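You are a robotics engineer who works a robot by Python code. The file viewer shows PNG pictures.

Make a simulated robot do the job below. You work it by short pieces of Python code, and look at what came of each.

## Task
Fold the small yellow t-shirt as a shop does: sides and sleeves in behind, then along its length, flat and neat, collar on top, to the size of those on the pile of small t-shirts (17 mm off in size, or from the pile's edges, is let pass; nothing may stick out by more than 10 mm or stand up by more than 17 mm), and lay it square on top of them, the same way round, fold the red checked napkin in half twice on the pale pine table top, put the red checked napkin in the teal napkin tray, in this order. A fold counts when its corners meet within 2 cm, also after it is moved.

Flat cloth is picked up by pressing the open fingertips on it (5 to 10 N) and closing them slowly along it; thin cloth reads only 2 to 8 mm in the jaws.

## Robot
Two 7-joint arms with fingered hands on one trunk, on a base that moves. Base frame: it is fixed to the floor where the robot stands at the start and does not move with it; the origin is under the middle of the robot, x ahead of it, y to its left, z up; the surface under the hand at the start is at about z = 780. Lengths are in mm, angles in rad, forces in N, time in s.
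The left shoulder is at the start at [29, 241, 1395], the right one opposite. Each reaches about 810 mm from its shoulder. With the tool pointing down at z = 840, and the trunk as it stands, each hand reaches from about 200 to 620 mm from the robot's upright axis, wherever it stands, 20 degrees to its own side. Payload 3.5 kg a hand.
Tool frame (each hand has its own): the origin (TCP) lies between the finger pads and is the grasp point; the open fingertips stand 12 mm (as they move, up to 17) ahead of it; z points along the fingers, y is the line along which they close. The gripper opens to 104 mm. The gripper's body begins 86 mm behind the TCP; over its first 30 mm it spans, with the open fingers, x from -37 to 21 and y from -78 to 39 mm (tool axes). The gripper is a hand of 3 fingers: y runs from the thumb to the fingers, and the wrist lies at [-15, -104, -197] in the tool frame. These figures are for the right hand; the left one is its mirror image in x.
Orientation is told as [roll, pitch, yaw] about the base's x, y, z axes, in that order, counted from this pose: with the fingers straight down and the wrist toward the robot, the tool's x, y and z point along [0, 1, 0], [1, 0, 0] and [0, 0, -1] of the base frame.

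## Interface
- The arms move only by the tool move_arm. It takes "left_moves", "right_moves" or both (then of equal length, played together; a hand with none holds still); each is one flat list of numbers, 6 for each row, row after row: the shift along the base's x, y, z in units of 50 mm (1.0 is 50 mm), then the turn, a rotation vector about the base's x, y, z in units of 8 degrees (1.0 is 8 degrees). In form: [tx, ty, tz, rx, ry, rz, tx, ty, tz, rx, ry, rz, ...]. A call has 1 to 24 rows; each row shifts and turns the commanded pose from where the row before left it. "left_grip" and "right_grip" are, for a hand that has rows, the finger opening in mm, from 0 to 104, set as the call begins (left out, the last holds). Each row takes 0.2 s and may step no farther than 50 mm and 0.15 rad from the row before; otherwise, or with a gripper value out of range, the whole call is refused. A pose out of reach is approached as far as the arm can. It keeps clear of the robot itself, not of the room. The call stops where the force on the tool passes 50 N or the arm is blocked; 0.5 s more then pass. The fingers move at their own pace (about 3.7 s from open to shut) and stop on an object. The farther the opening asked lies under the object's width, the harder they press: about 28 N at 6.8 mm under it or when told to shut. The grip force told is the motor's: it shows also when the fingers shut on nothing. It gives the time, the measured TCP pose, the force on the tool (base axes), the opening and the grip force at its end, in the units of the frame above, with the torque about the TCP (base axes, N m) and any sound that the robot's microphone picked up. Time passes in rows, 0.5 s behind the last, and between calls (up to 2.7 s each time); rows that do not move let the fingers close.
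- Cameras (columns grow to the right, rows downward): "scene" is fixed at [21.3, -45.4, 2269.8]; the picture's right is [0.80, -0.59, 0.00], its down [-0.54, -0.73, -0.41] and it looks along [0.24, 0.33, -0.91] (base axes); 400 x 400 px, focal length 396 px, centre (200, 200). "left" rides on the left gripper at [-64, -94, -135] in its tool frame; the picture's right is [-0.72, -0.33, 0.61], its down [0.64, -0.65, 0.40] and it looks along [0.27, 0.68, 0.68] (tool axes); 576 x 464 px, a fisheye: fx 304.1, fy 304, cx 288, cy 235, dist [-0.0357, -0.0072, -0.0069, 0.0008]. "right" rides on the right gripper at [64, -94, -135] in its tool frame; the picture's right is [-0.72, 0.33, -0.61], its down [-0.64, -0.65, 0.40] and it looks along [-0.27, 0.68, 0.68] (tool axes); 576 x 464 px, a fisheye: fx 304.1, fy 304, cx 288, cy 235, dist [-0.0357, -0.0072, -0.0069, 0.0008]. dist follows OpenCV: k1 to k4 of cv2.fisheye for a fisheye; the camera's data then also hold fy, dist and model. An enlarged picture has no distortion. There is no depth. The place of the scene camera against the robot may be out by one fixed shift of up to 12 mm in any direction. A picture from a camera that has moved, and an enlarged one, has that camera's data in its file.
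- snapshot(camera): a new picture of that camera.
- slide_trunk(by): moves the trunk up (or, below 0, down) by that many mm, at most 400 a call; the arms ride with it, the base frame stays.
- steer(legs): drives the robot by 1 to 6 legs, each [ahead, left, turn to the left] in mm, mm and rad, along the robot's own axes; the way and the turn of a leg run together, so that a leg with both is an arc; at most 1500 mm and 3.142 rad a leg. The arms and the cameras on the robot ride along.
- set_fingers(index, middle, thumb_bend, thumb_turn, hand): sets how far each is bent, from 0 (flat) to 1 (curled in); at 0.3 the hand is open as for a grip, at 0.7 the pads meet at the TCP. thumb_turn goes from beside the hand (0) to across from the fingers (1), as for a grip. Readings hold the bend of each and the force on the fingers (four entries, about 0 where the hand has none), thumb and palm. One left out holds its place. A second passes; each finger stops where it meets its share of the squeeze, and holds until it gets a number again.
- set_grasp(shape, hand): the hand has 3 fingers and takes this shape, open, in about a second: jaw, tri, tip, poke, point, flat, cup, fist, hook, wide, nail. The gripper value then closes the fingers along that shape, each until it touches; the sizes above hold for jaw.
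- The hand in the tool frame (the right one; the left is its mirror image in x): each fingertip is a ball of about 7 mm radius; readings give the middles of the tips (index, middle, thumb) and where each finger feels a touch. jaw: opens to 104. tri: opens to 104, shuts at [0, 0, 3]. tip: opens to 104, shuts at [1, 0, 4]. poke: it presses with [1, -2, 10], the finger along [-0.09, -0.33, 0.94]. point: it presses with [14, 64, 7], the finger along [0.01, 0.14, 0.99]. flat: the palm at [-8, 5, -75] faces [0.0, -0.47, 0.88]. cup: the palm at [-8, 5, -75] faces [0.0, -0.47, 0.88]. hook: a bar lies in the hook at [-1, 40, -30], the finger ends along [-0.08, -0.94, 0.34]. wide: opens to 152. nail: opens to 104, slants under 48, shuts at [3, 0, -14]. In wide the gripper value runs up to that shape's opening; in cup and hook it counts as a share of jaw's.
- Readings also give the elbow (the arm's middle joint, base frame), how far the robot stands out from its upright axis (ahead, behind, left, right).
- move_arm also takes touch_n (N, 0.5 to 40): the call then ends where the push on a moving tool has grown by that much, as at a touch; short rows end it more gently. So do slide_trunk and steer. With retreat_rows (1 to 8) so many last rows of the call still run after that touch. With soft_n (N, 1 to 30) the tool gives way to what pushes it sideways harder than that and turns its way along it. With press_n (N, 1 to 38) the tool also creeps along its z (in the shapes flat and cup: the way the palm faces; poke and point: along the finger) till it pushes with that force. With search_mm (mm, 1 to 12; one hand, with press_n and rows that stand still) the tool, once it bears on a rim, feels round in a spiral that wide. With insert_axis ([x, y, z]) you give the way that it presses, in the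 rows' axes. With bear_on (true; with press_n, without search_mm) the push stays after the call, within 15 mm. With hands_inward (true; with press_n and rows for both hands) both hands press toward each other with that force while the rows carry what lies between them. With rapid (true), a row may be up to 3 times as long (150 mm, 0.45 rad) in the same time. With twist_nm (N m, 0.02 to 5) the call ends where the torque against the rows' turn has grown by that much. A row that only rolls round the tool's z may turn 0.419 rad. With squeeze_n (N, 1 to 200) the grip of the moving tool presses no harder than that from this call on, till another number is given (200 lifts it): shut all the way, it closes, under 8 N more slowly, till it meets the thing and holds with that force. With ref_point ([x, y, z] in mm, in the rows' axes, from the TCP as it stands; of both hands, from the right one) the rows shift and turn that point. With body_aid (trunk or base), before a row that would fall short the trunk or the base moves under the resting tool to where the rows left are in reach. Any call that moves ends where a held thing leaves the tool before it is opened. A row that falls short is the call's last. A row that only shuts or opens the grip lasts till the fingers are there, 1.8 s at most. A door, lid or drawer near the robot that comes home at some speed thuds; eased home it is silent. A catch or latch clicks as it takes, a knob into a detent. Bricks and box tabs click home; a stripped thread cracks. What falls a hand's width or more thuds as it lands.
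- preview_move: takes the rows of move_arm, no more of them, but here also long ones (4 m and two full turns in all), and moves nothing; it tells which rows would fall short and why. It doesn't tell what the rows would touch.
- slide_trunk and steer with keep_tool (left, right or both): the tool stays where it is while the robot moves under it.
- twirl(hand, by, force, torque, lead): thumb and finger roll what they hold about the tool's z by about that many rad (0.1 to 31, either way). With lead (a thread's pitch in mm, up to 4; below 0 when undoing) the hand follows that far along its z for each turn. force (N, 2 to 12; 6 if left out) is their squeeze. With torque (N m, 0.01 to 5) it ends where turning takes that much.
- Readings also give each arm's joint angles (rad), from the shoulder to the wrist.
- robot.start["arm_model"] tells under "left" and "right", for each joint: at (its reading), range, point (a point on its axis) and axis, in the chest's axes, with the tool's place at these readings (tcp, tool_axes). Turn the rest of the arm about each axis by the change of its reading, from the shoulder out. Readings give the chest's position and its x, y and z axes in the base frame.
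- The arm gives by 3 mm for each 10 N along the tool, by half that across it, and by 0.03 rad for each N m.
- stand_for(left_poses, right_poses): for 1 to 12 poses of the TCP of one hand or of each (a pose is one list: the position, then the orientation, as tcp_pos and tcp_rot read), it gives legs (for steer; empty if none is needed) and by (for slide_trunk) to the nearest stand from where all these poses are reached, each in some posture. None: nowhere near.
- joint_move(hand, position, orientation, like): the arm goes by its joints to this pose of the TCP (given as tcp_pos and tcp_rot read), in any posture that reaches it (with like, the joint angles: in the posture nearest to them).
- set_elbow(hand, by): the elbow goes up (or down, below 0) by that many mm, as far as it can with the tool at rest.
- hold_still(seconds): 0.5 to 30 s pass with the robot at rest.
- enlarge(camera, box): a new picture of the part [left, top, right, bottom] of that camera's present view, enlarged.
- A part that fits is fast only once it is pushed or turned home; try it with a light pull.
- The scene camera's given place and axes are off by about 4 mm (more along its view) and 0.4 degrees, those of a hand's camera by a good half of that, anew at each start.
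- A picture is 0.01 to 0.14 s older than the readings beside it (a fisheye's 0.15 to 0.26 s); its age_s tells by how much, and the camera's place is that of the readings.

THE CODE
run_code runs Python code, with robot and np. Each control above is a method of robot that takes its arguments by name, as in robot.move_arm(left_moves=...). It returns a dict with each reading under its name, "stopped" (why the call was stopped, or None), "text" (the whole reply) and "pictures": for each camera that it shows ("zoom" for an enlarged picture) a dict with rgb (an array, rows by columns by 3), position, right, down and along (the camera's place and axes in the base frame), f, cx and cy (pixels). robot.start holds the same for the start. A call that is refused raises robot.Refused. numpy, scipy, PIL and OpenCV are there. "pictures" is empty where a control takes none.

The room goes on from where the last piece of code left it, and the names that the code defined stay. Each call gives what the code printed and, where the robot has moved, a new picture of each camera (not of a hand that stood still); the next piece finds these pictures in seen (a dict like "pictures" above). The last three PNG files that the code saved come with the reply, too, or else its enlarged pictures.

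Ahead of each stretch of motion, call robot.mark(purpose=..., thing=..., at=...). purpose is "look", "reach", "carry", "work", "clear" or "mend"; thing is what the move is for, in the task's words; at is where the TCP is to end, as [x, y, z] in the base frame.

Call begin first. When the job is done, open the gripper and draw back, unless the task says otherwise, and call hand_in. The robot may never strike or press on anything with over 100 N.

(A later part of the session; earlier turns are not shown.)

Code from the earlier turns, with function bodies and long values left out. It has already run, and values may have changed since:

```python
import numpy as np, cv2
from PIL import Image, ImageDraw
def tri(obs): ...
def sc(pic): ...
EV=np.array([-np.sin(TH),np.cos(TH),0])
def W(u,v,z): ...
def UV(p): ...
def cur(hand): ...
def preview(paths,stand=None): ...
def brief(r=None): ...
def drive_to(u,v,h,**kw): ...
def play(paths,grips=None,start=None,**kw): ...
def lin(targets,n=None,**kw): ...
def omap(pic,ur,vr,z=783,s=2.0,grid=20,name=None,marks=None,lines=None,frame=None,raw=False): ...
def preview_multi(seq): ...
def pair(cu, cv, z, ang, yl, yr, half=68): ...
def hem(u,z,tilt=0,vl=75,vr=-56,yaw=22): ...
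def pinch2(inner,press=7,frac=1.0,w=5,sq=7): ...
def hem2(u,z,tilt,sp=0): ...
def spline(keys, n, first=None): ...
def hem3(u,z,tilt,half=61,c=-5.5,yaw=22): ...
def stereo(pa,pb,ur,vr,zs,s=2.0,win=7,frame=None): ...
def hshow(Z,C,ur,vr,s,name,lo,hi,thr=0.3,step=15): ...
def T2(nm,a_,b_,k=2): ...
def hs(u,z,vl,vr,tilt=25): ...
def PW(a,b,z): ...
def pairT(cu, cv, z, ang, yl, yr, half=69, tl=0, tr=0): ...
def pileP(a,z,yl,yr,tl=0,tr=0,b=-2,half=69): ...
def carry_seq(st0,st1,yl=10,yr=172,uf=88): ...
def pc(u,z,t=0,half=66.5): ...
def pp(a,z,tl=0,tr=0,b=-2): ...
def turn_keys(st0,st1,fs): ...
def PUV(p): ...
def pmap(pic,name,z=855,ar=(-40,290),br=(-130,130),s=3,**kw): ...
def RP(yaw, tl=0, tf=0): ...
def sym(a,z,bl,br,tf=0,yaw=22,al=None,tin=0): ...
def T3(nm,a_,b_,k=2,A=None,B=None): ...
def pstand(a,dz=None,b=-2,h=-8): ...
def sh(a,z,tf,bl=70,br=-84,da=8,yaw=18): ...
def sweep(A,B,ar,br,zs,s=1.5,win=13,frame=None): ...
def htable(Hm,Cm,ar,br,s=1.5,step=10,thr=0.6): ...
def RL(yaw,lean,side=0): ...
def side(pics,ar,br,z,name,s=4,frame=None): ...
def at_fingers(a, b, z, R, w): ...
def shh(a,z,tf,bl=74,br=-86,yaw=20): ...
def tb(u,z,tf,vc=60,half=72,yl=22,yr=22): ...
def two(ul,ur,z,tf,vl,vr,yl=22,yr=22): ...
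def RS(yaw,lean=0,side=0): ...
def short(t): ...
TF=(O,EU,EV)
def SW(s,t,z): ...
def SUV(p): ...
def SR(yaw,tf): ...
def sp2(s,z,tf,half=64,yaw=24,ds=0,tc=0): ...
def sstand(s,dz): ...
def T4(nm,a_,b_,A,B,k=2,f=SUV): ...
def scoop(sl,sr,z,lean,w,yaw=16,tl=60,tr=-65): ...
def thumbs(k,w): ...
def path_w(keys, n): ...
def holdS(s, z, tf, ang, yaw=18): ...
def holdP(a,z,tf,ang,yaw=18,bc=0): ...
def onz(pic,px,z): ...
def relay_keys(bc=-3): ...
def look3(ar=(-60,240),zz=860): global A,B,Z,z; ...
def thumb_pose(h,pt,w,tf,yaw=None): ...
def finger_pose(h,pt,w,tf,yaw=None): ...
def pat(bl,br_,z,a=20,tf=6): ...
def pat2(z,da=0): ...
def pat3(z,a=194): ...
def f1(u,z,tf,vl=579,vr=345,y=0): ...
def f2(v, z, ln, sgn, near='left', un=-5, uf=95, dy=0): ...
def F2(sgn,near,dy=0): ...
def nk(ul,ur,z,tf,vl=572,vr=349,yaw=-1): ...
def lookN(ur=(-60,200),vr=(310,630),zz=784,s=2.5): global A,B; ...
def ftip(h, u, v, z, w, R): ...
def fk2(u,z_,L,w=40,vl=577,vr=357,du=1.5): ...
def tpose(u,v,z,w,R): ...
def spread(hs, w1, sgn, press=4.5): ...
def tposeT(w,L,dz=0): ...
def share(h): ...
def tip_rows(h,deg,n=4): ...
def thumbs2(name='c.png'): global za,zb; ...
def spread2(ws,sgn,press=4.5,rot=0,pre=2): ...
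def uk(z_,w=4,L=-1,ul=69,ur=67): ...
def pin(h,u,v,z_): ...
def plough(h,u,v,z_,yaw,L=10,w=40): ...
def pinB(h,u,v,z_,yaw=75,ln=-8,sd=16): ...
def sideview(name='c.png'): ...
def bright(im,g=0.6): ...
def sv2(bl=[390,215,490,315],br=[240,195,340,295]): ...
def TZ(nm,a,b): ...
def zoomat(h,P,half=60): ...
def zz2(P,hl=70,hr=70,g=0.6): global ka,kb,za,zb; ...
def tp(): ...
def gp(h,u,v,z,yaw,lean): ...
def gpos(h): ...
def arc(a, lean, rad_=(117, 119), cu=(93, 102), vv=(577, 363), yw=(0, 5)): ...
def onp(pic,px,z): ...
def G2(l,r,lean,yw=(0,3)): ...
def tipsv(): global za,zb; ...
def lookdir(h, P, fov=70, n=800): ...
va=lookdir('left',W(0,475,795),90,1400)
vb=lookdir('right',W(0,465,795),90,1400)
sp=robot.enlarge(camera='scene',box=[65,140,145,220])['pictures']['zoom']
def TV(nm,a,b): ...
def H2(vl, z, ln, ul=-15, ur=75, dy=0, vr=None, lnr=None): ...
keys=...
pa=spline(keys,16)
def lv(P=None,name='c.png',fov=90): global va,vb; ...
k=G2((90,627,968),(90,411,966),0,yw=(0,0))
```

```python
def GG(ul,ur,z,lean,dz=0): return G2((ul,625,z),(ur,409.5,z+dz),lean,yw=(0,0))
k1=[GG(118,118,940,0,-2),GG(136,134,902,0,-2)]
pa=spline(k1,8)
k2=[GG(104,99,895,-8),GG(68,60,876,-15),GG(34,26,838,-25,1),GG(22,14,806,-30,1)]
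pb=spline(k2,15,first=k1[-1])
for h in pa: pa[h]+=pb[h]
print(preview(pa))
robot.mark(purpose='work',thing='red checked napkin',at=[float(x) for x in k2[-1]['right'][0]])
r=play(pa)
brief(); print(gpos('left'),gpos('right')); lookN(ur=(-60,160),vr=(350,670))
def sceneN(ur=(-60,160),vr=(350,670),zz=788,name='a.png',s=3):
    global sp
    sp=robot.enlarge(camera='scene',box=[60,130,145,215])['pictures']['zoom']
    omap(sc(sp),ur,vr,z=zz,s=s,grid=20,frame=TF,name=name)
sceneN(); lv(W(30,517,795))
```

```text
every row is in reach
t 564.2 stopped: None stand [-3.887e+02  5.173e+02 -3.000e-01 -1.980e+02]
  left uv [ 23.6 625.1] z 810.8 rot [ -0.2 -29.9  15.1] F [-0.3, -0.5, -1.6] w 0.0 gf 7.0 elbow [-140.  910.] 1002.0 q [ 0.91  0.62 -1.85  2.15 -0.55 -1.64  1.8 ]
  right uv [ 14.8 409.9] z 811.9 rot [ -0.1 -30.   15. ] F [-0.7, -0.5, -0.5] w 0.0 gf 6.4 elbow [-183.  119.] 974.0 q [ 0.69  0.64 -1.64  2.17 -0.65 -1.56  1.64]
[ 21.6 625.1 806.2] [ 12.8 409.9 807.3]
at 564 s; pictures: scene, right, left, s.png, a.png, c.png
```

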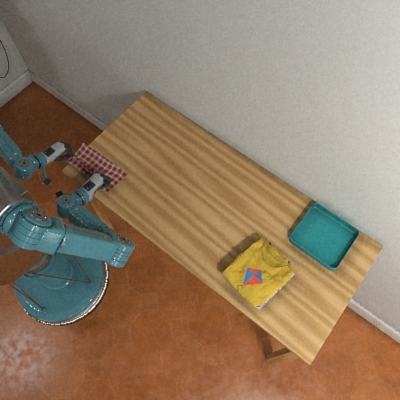

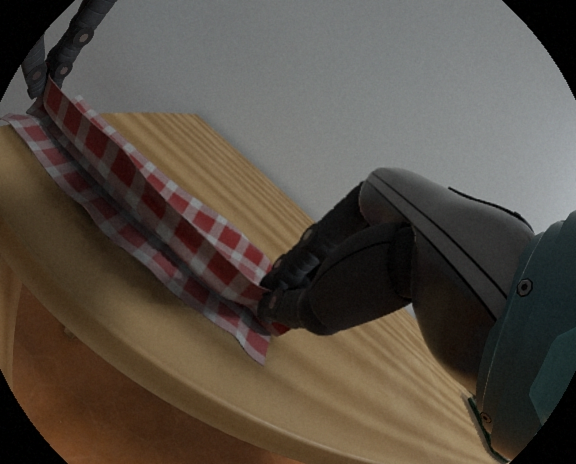

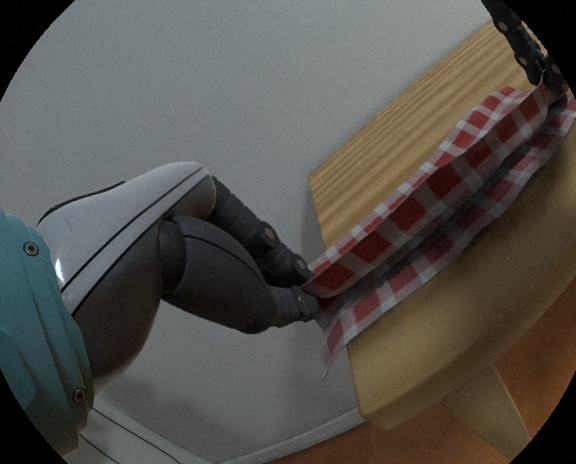

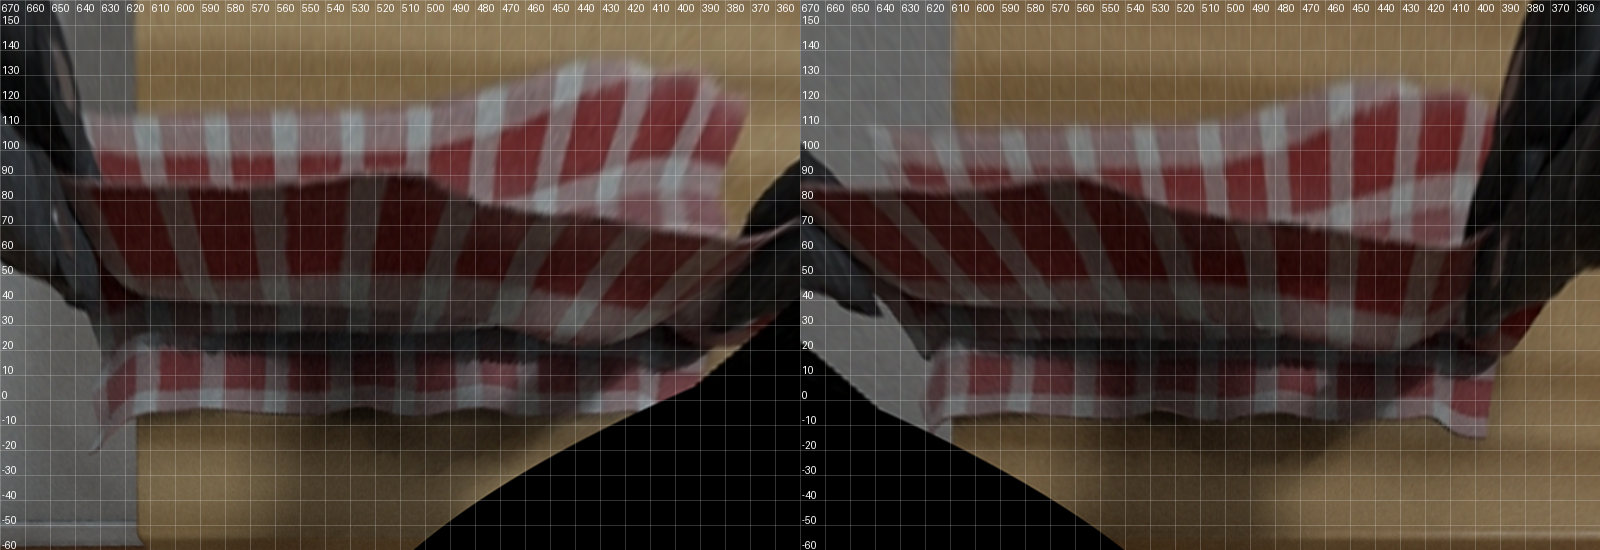

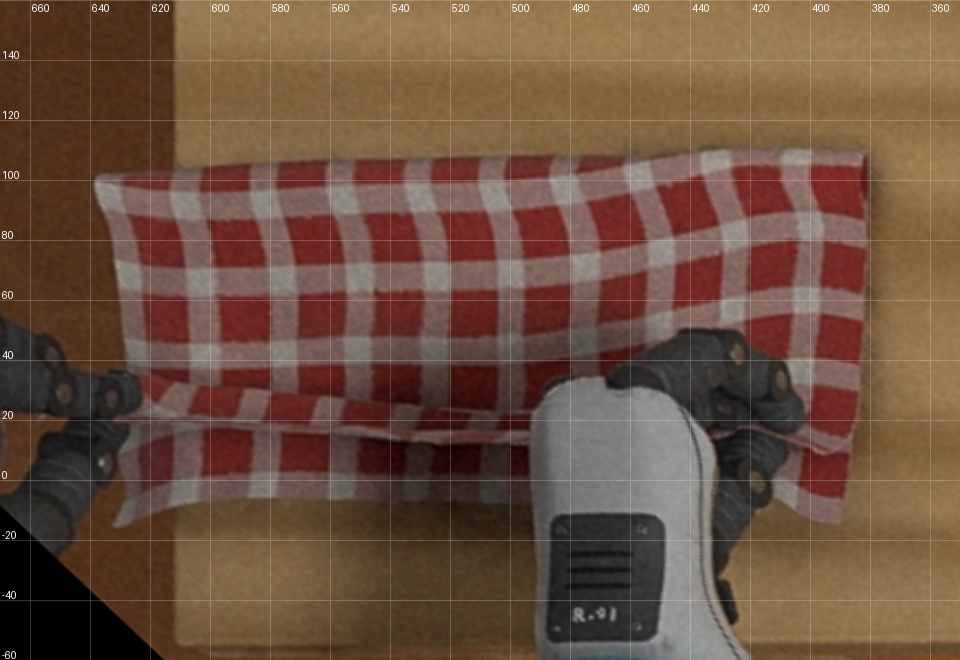

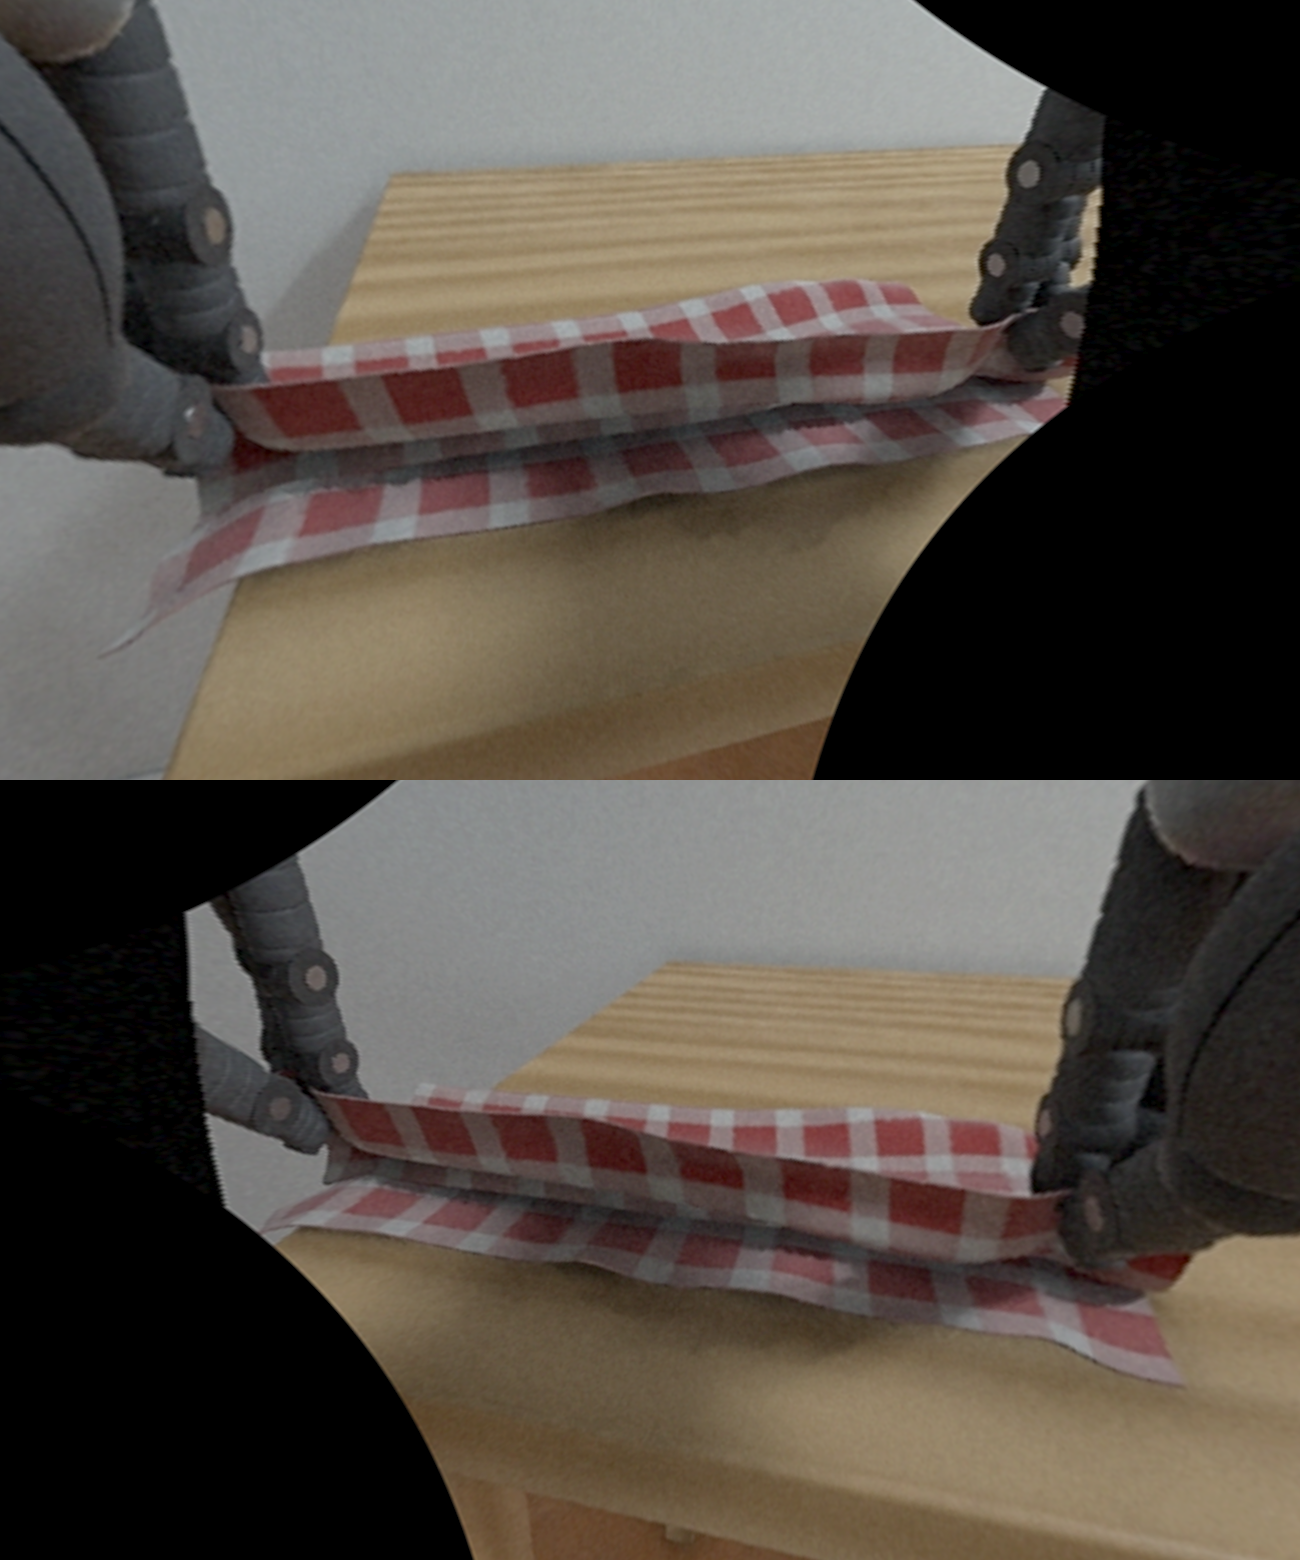

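```python
def TV(nm,a,b):
    p,e=tri([(va,np.array(a,float)),(vb,np.array([b[0],b[1]-780.]))]); print(nm,UV(p).round(1),round(p[2],1),np.round(e,1)); return p
TV('edge s8',(360,377),(408,1106)); TV('edge s7',(478,363),(481,1113)); TV('edge s6',(595,345),(565,1118)); TV('edge s5',(705,342),(655,1143));TV('edge s4',(795,340),(760,1163));TV('edge s3',(880,334),(868,1176))
TV('w1 s8',(385,432),(428,1152)); TV('w1 s7',(492,420),(498,1162)); TV('w1 s6',(598,407),(577,1174)); TV('w1 s5',(700,399),(665,1190));TV('w1 s4',(793,390),(765,1208));TV('w1 s3',(877,383),(868,1228))
TV('lower L corner',(99,657),(255,1245))
za=zoomat('left',W(25,590,795),60); zb=zoomat('right',W(30,620,792),35)
Image.fromarray(bright(np.hstack([za['rgb'],zb['rgb']]),0.5)).resize((1600,800),Image.LANCZOS).save('c.png')
```

```text
edge s8 [ 24.  589.8] 811.1 [0.8 0.8]
edge s7 [ 18.1 562.5] 813.9 [0.9 0.9]
edge s6 [ 12.7 535.3] 817.5 [1. 1.]
edge s5 [  6.8 509.6] 816.8 [1.9 1.9]
edge s4 [  9.6 484.2] 813.1 [1.9 1.9]
edge s3 [ 10.2 459. ] 812.0 [1.5 1.5]
w1 s8 [ 26.4 587.4] 794.7 [0.3 0.3]
w1 s7 [ 21.5 561.1] 796.7 [0.3 0.3]
w1 s6 [ 16.8 534.5] 798.7 [0.6 0.6]
w1 s5 [ 12.5 508.4] 799.4 [0.6 0.6]
w1 s4 [ 11.7 482.1] 798.4 [0.8 0.8]
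w1 s3 [ 10.6 456.8] 797.3 [1.1 1.1]
lower L corner [ 18.9 661.4] 749.6 [2.6 2.6]
at 564 s; pictures: c.png
```

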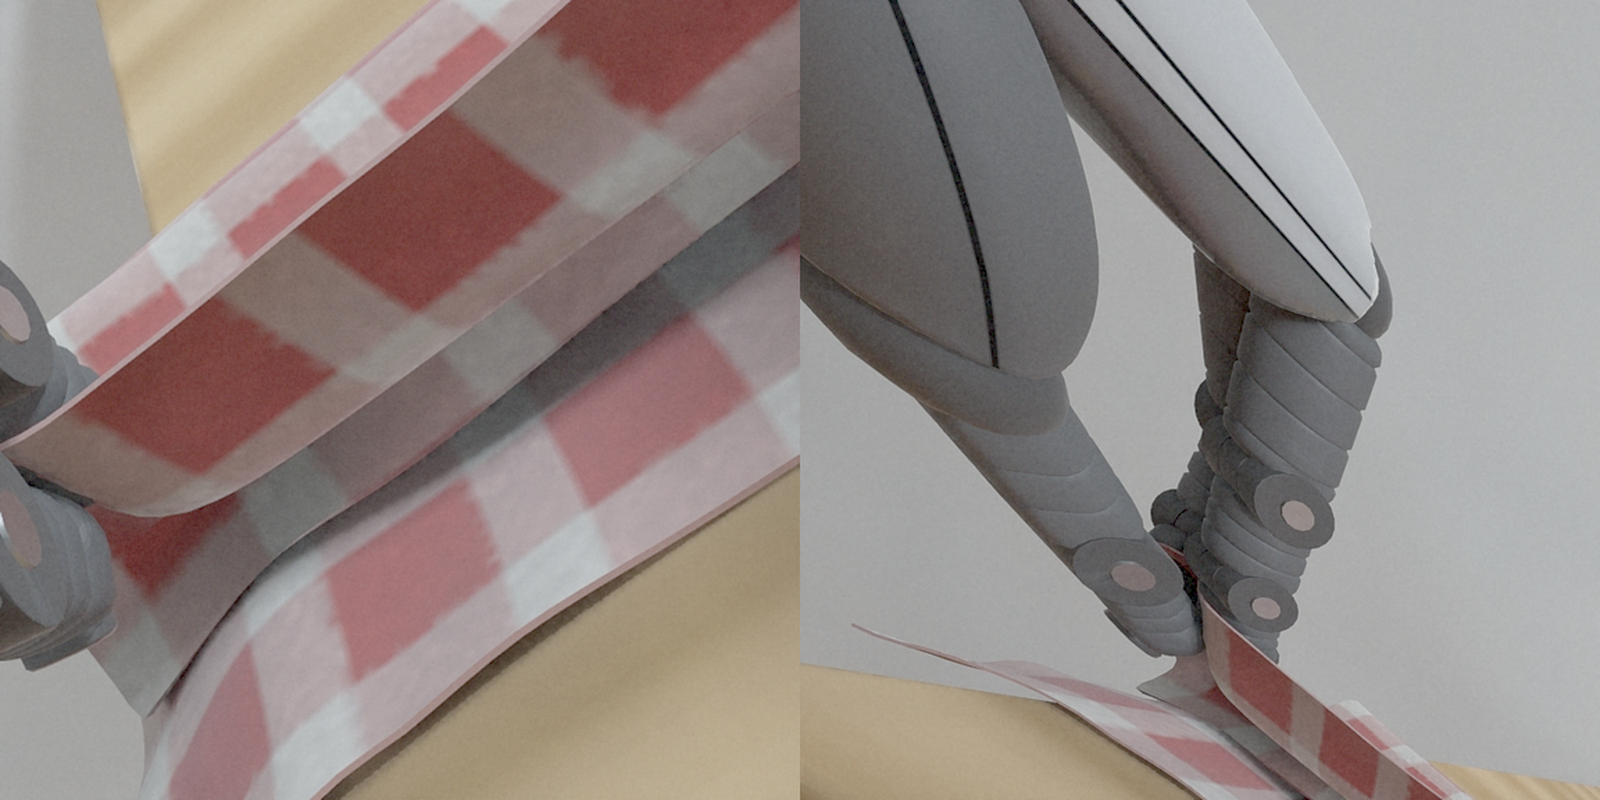

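```python
def G3(l,r,lean): return G2((l[0],625,l[1]),(r[0],409.5,r[1]),lean,yw=(0,0))
ks=[G3((42,846),(34,846),-22),G3((82,882),(76,882),-12),G3((128,890),(122,895),-2),G3((150,884),(140,893),2)]
pa=spline(ks,14); print(preview(pa))
robot.mark(purpose='mend',thing='red checked napkin',at=[float(x) for x in ks[-1]['right'][0]])
r=play(pa)
brief(); print(gpos('left'),gpos('right')); lookN(ur=(-40,180),vr=(350,670)); lv(W(100,517,810))
```

```text
every row is in reach
t 567.6 stopped: None stand [-3.886e+02  5.174e+02 -3.000e-01 -1.983e+02]
  left uv [154.4 624.3] z 887.5 rot [ 0.1  2.  15.2] F [-0.5, 0.0, -0.5] w 0.0 gf 7.3 elbow [-64. 891.] 1093.0 q [ 1.31  0.55 -1.41  1.8   0.65 -1.39  1.27]
  right uv [144.3 409.2] z 895.5 rot [ 0.1  1.8 15.1] F [0.6, -0.1, -0.3] w 0.0 gf 7.0 elbow [-82. 149.] 1054.0 q [ 1.13  0.52 -1.18  1.85  0.55 -1.51  1.14]
[150.3 624.3 884.6] [140.2 409.2 892.6]
at 568 s; pictures: scene, right, left, s.png, c.png
```

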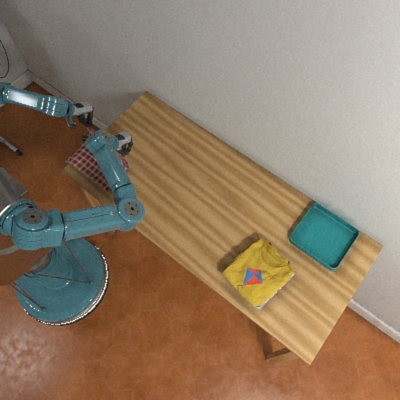

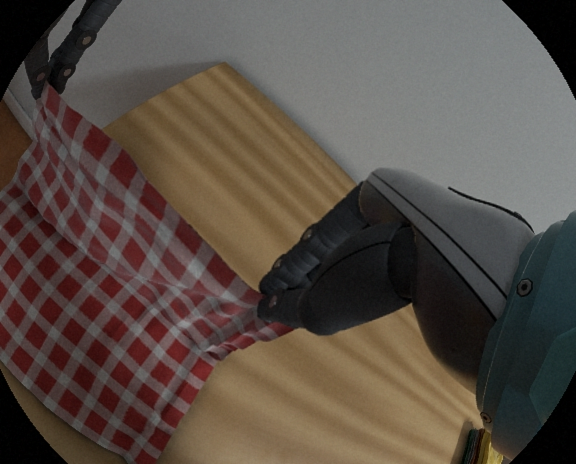

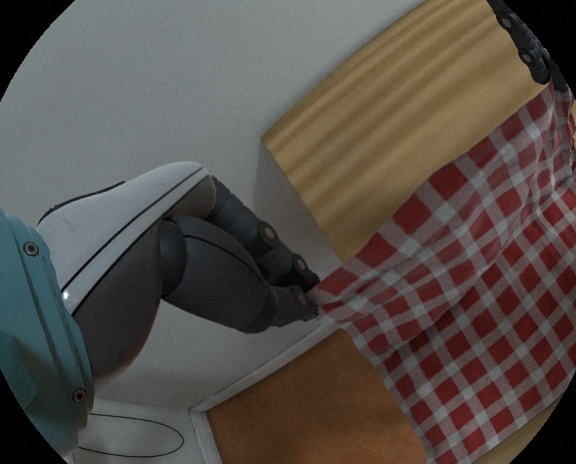

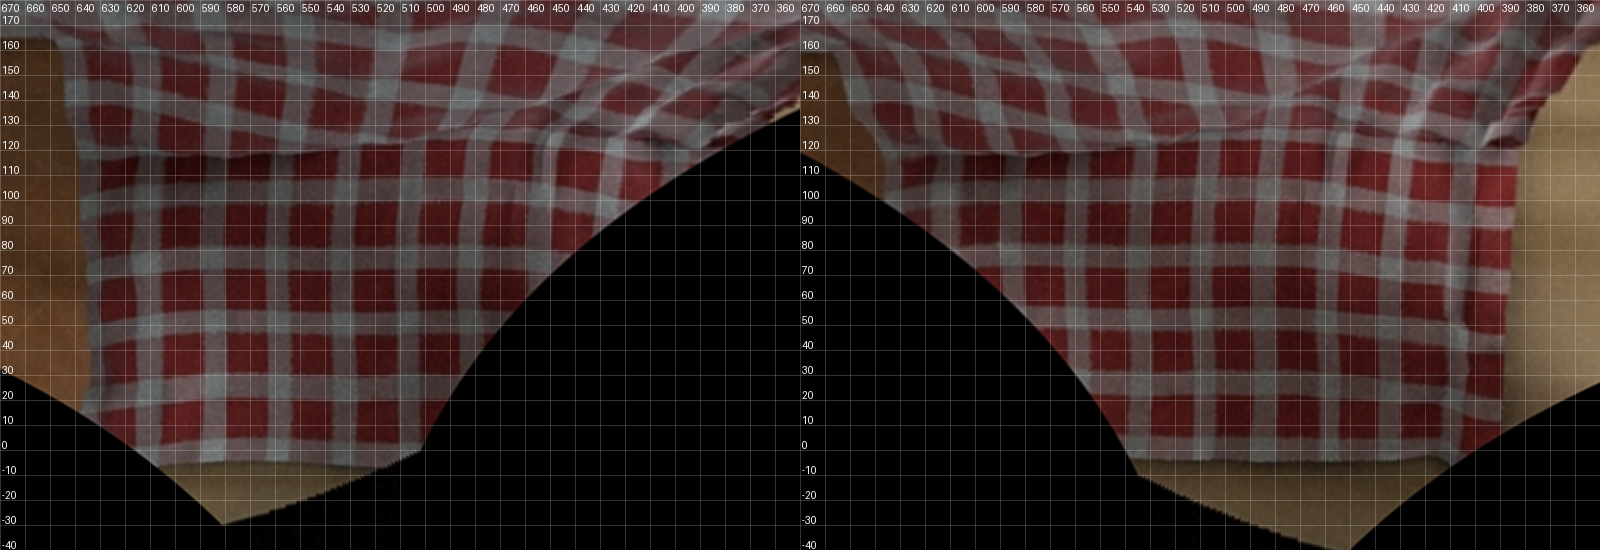

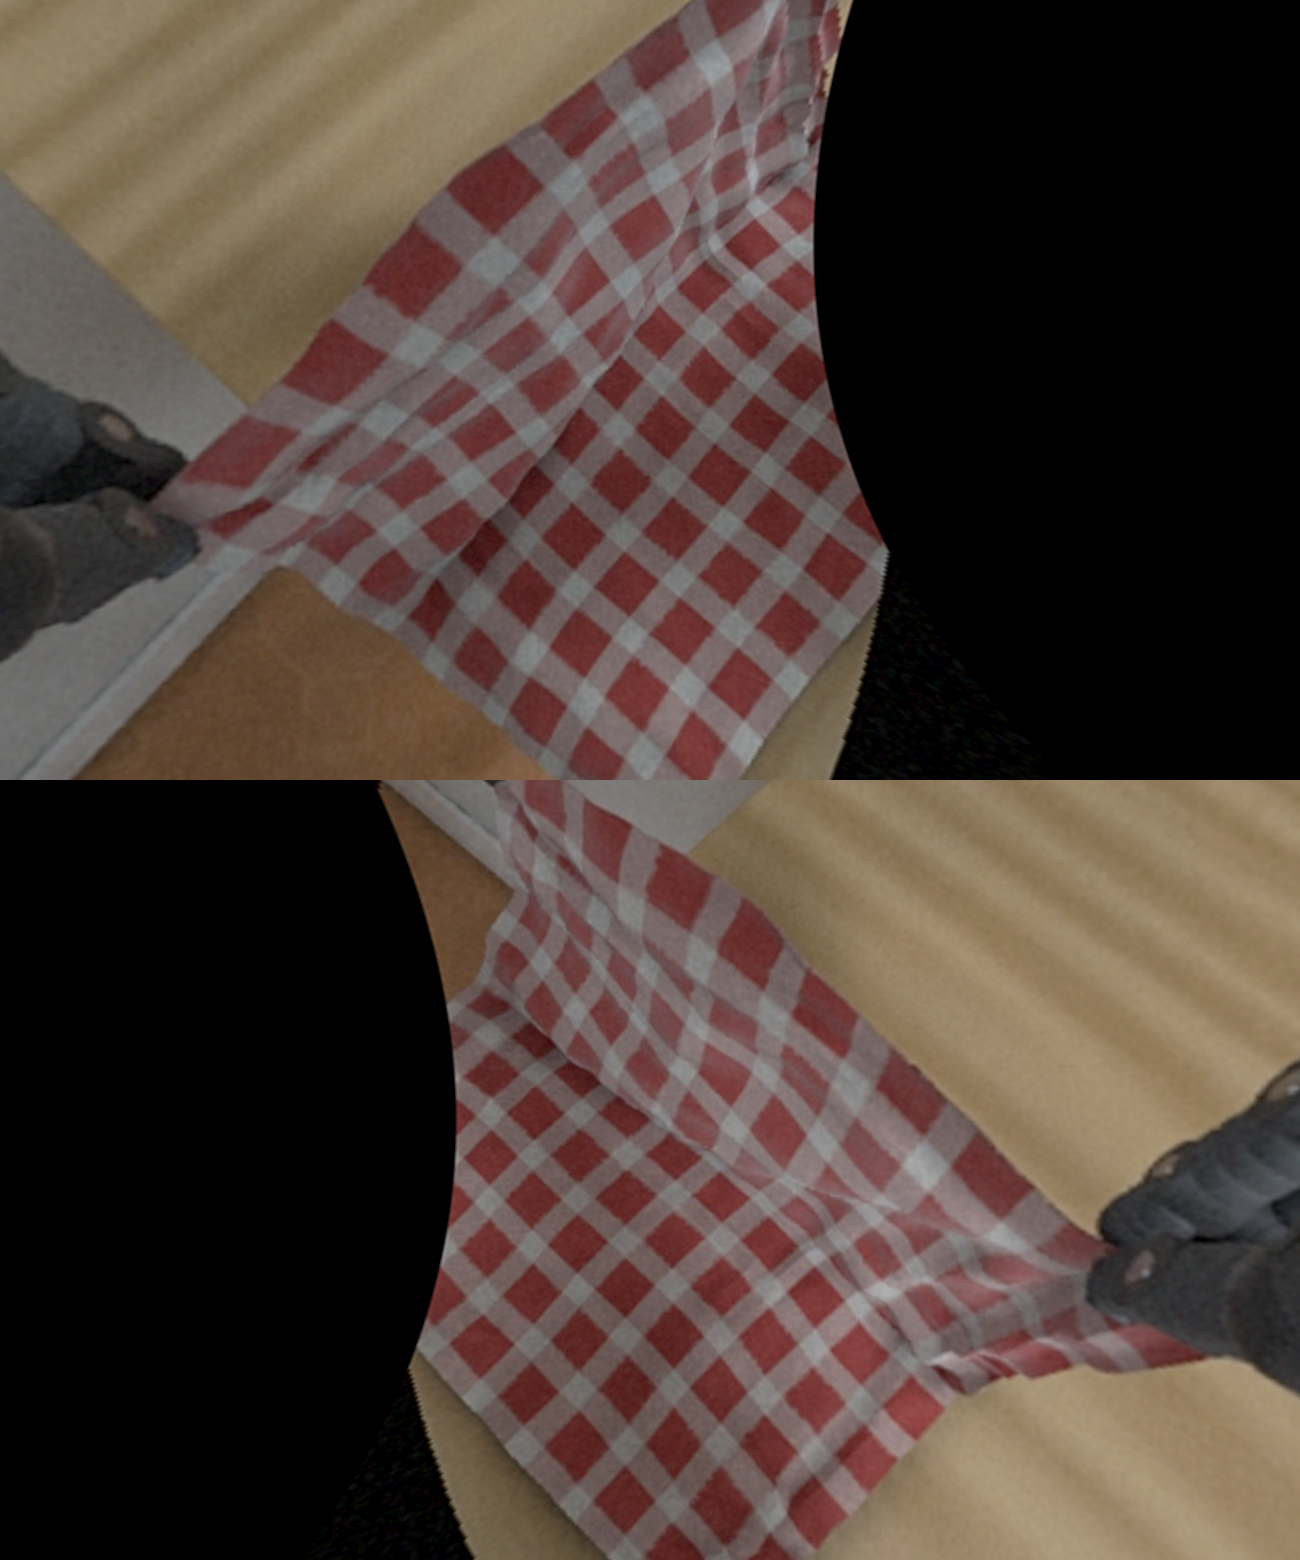

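```python
ks=[G3((122,887),(112,893),-3),G3((86,879),(78,881),-12),G3((54,860),(46,861),-20),G3((32,835),(24,836),-26),G3((20,806),(13,807),-30)]
pa=spline(ks,15); print(preview(pa))
robot.mark(purpose='work',thing='red checked napkin',at=[float(x) for x in ks[-1]['right'][0]])
r=play(pa)
brief(); print(gpos('left'),gpos('right')); sceneN(); lookN(ur=(-40,160),vr=(350,670)); lv(W(30,517,795))
```

```text
every row is in reach
t 571.2 stopped: None stand [-3.886e+02  5.174e+02 -3.000e-01 -1.982e+02]
  left uv [ 21.6 625.7] z 810.4 rot [  0.1 -30.   15.2] F [-0.4, 0.3, -1.7] w 0.0 gf 6.8 elbow [-137.  909.] 1003.0 q [ 0.92  0.61 -1.87  2.15 -0.54 -1.66  1.8 ]
  right uv [ 14.9 410.1] z 811.0 rot [ -0.2 -29.5  15.1] F [-1.7, -0.3, -0.1] w 0.0 gf 7.0 elbow [-182.  119.] 975.0 q [ 0.7   0.64 -1.64  2.17 -0.64 -1.57  1.64]
[ 19.7 625.7 805.8] [ 12.9 410.1 806.4]
at 571 s; pictures: scene, right, left, a.png, s.png, c.png
```

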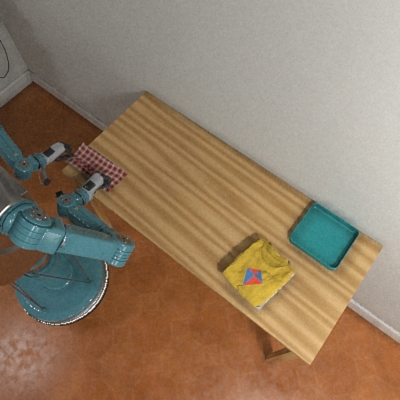

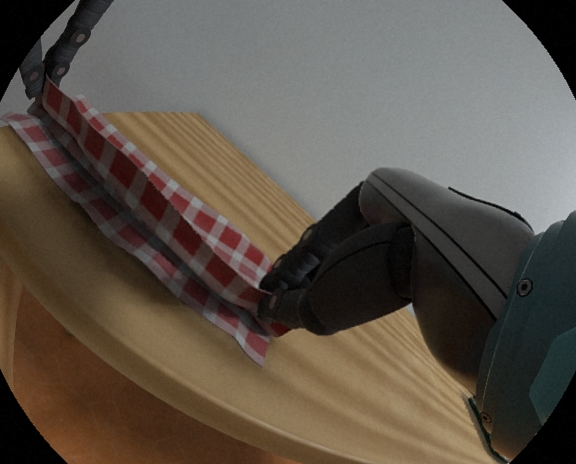

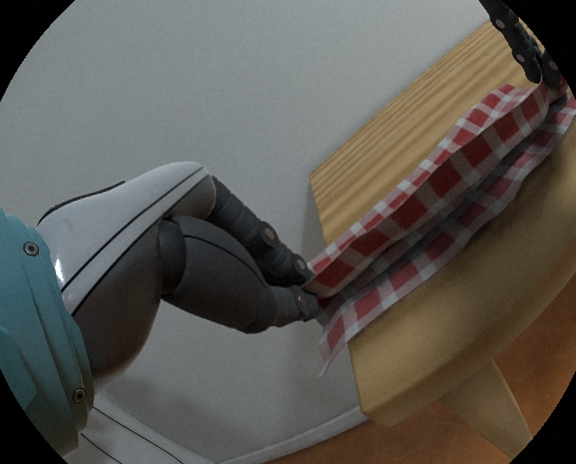

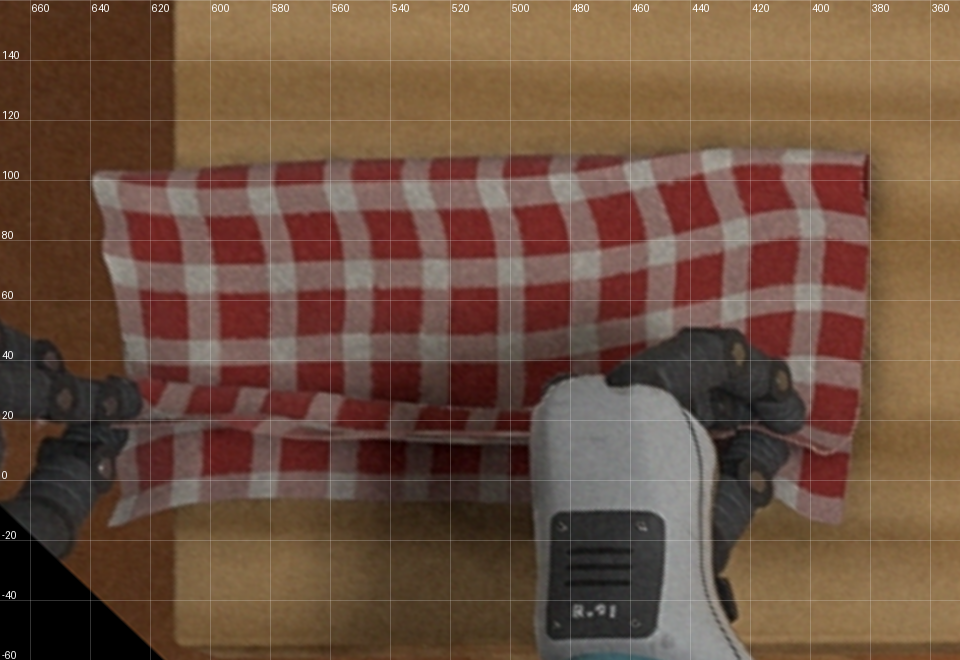

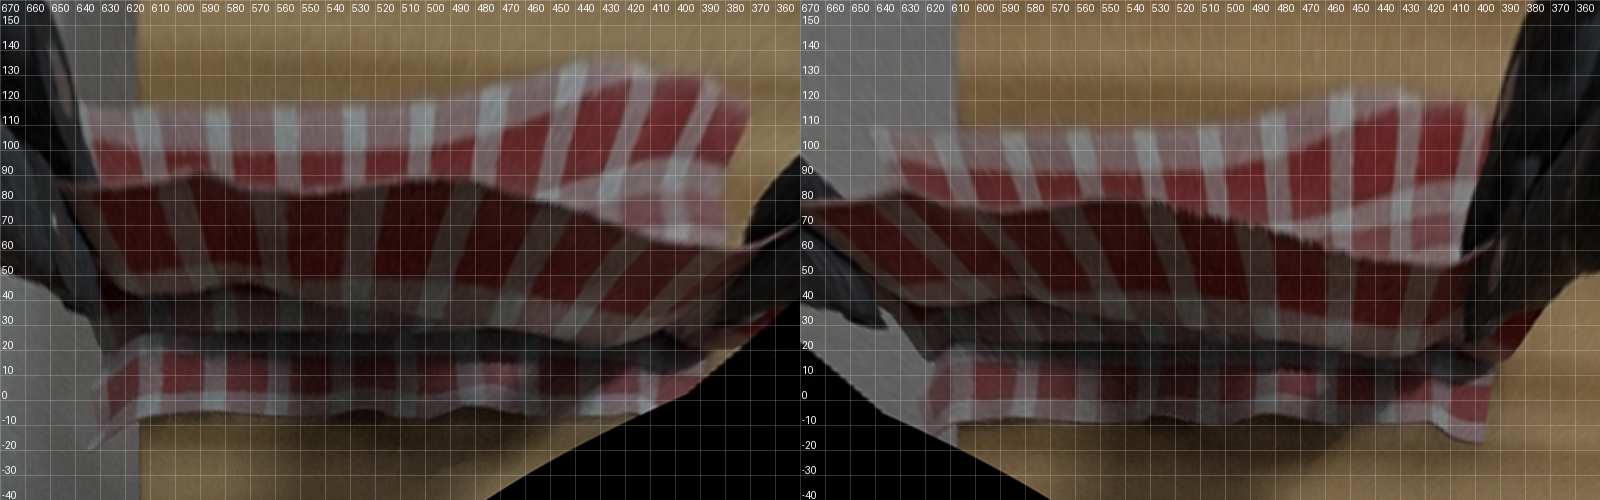

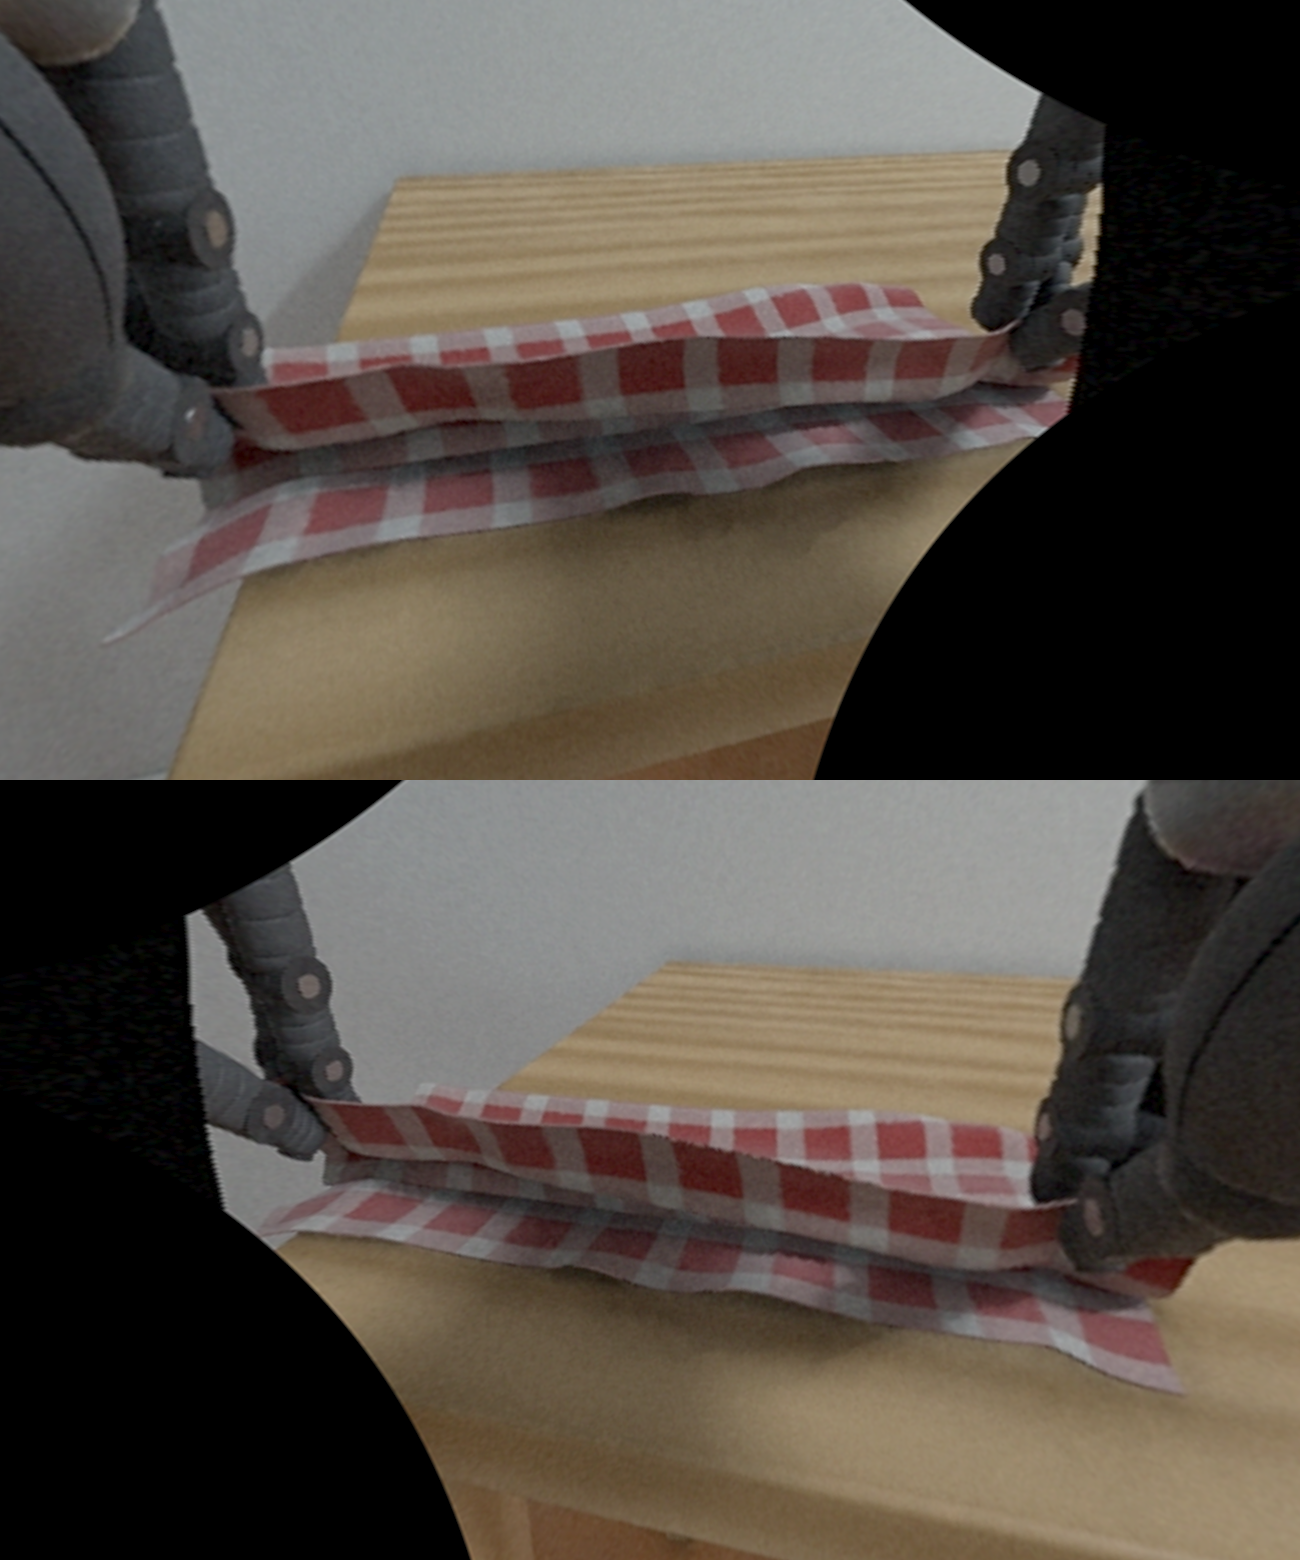

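```python
ks=[G3((42,846),(34,846),-22),G3((84,886),(78,884),-12),G3((135,897),(130,896),-2),G3((185,876),(178,876),10),G3((214,843),(204,846),18)]
pa=spline(ks,17); print(preview(pa))
robot.mark(purpose='mend',thing='red checked napkin',at=[float(x) for x in ks[-1]['right'][0]])
r=play(pa)
brief(); print(gpos('left'),gpos('right')); lookN(ur=(0,240),vr=(350,670)); sceneN(ur=(-60,240))
```

```text
every row is in reach
t 575.2 stopped: None stand [-3.887e+02  5.173e+02 -3.000e-01 -1.976e+02]
  left uv [218.9 624.7] z 843.9 rot [-0.1 17.8 14.8] F [0.0, -1.2, 0.6] w 0.0 gf 6.9 elbow [-37. 815.] 1095.0 q [ 1.34  0.28 -1.36  1.08  0.97 -1.26  0.82]
  right uv [209.2 408.7] z 848.2 rot [ 0.4 17.8 15.2] F [1.0, 0.5, -0.1] w 0.0 gf 6.5 elbow [-49. 218.] 1070.0 q [ 1.23  0.28 -1.16  1.15  0.82 -1.37  0.78]
[214.2 624.8 842.3] [204.5 408.7 846.6]
at 575 s; pictures: scene, right, left, s.png, a.png
```

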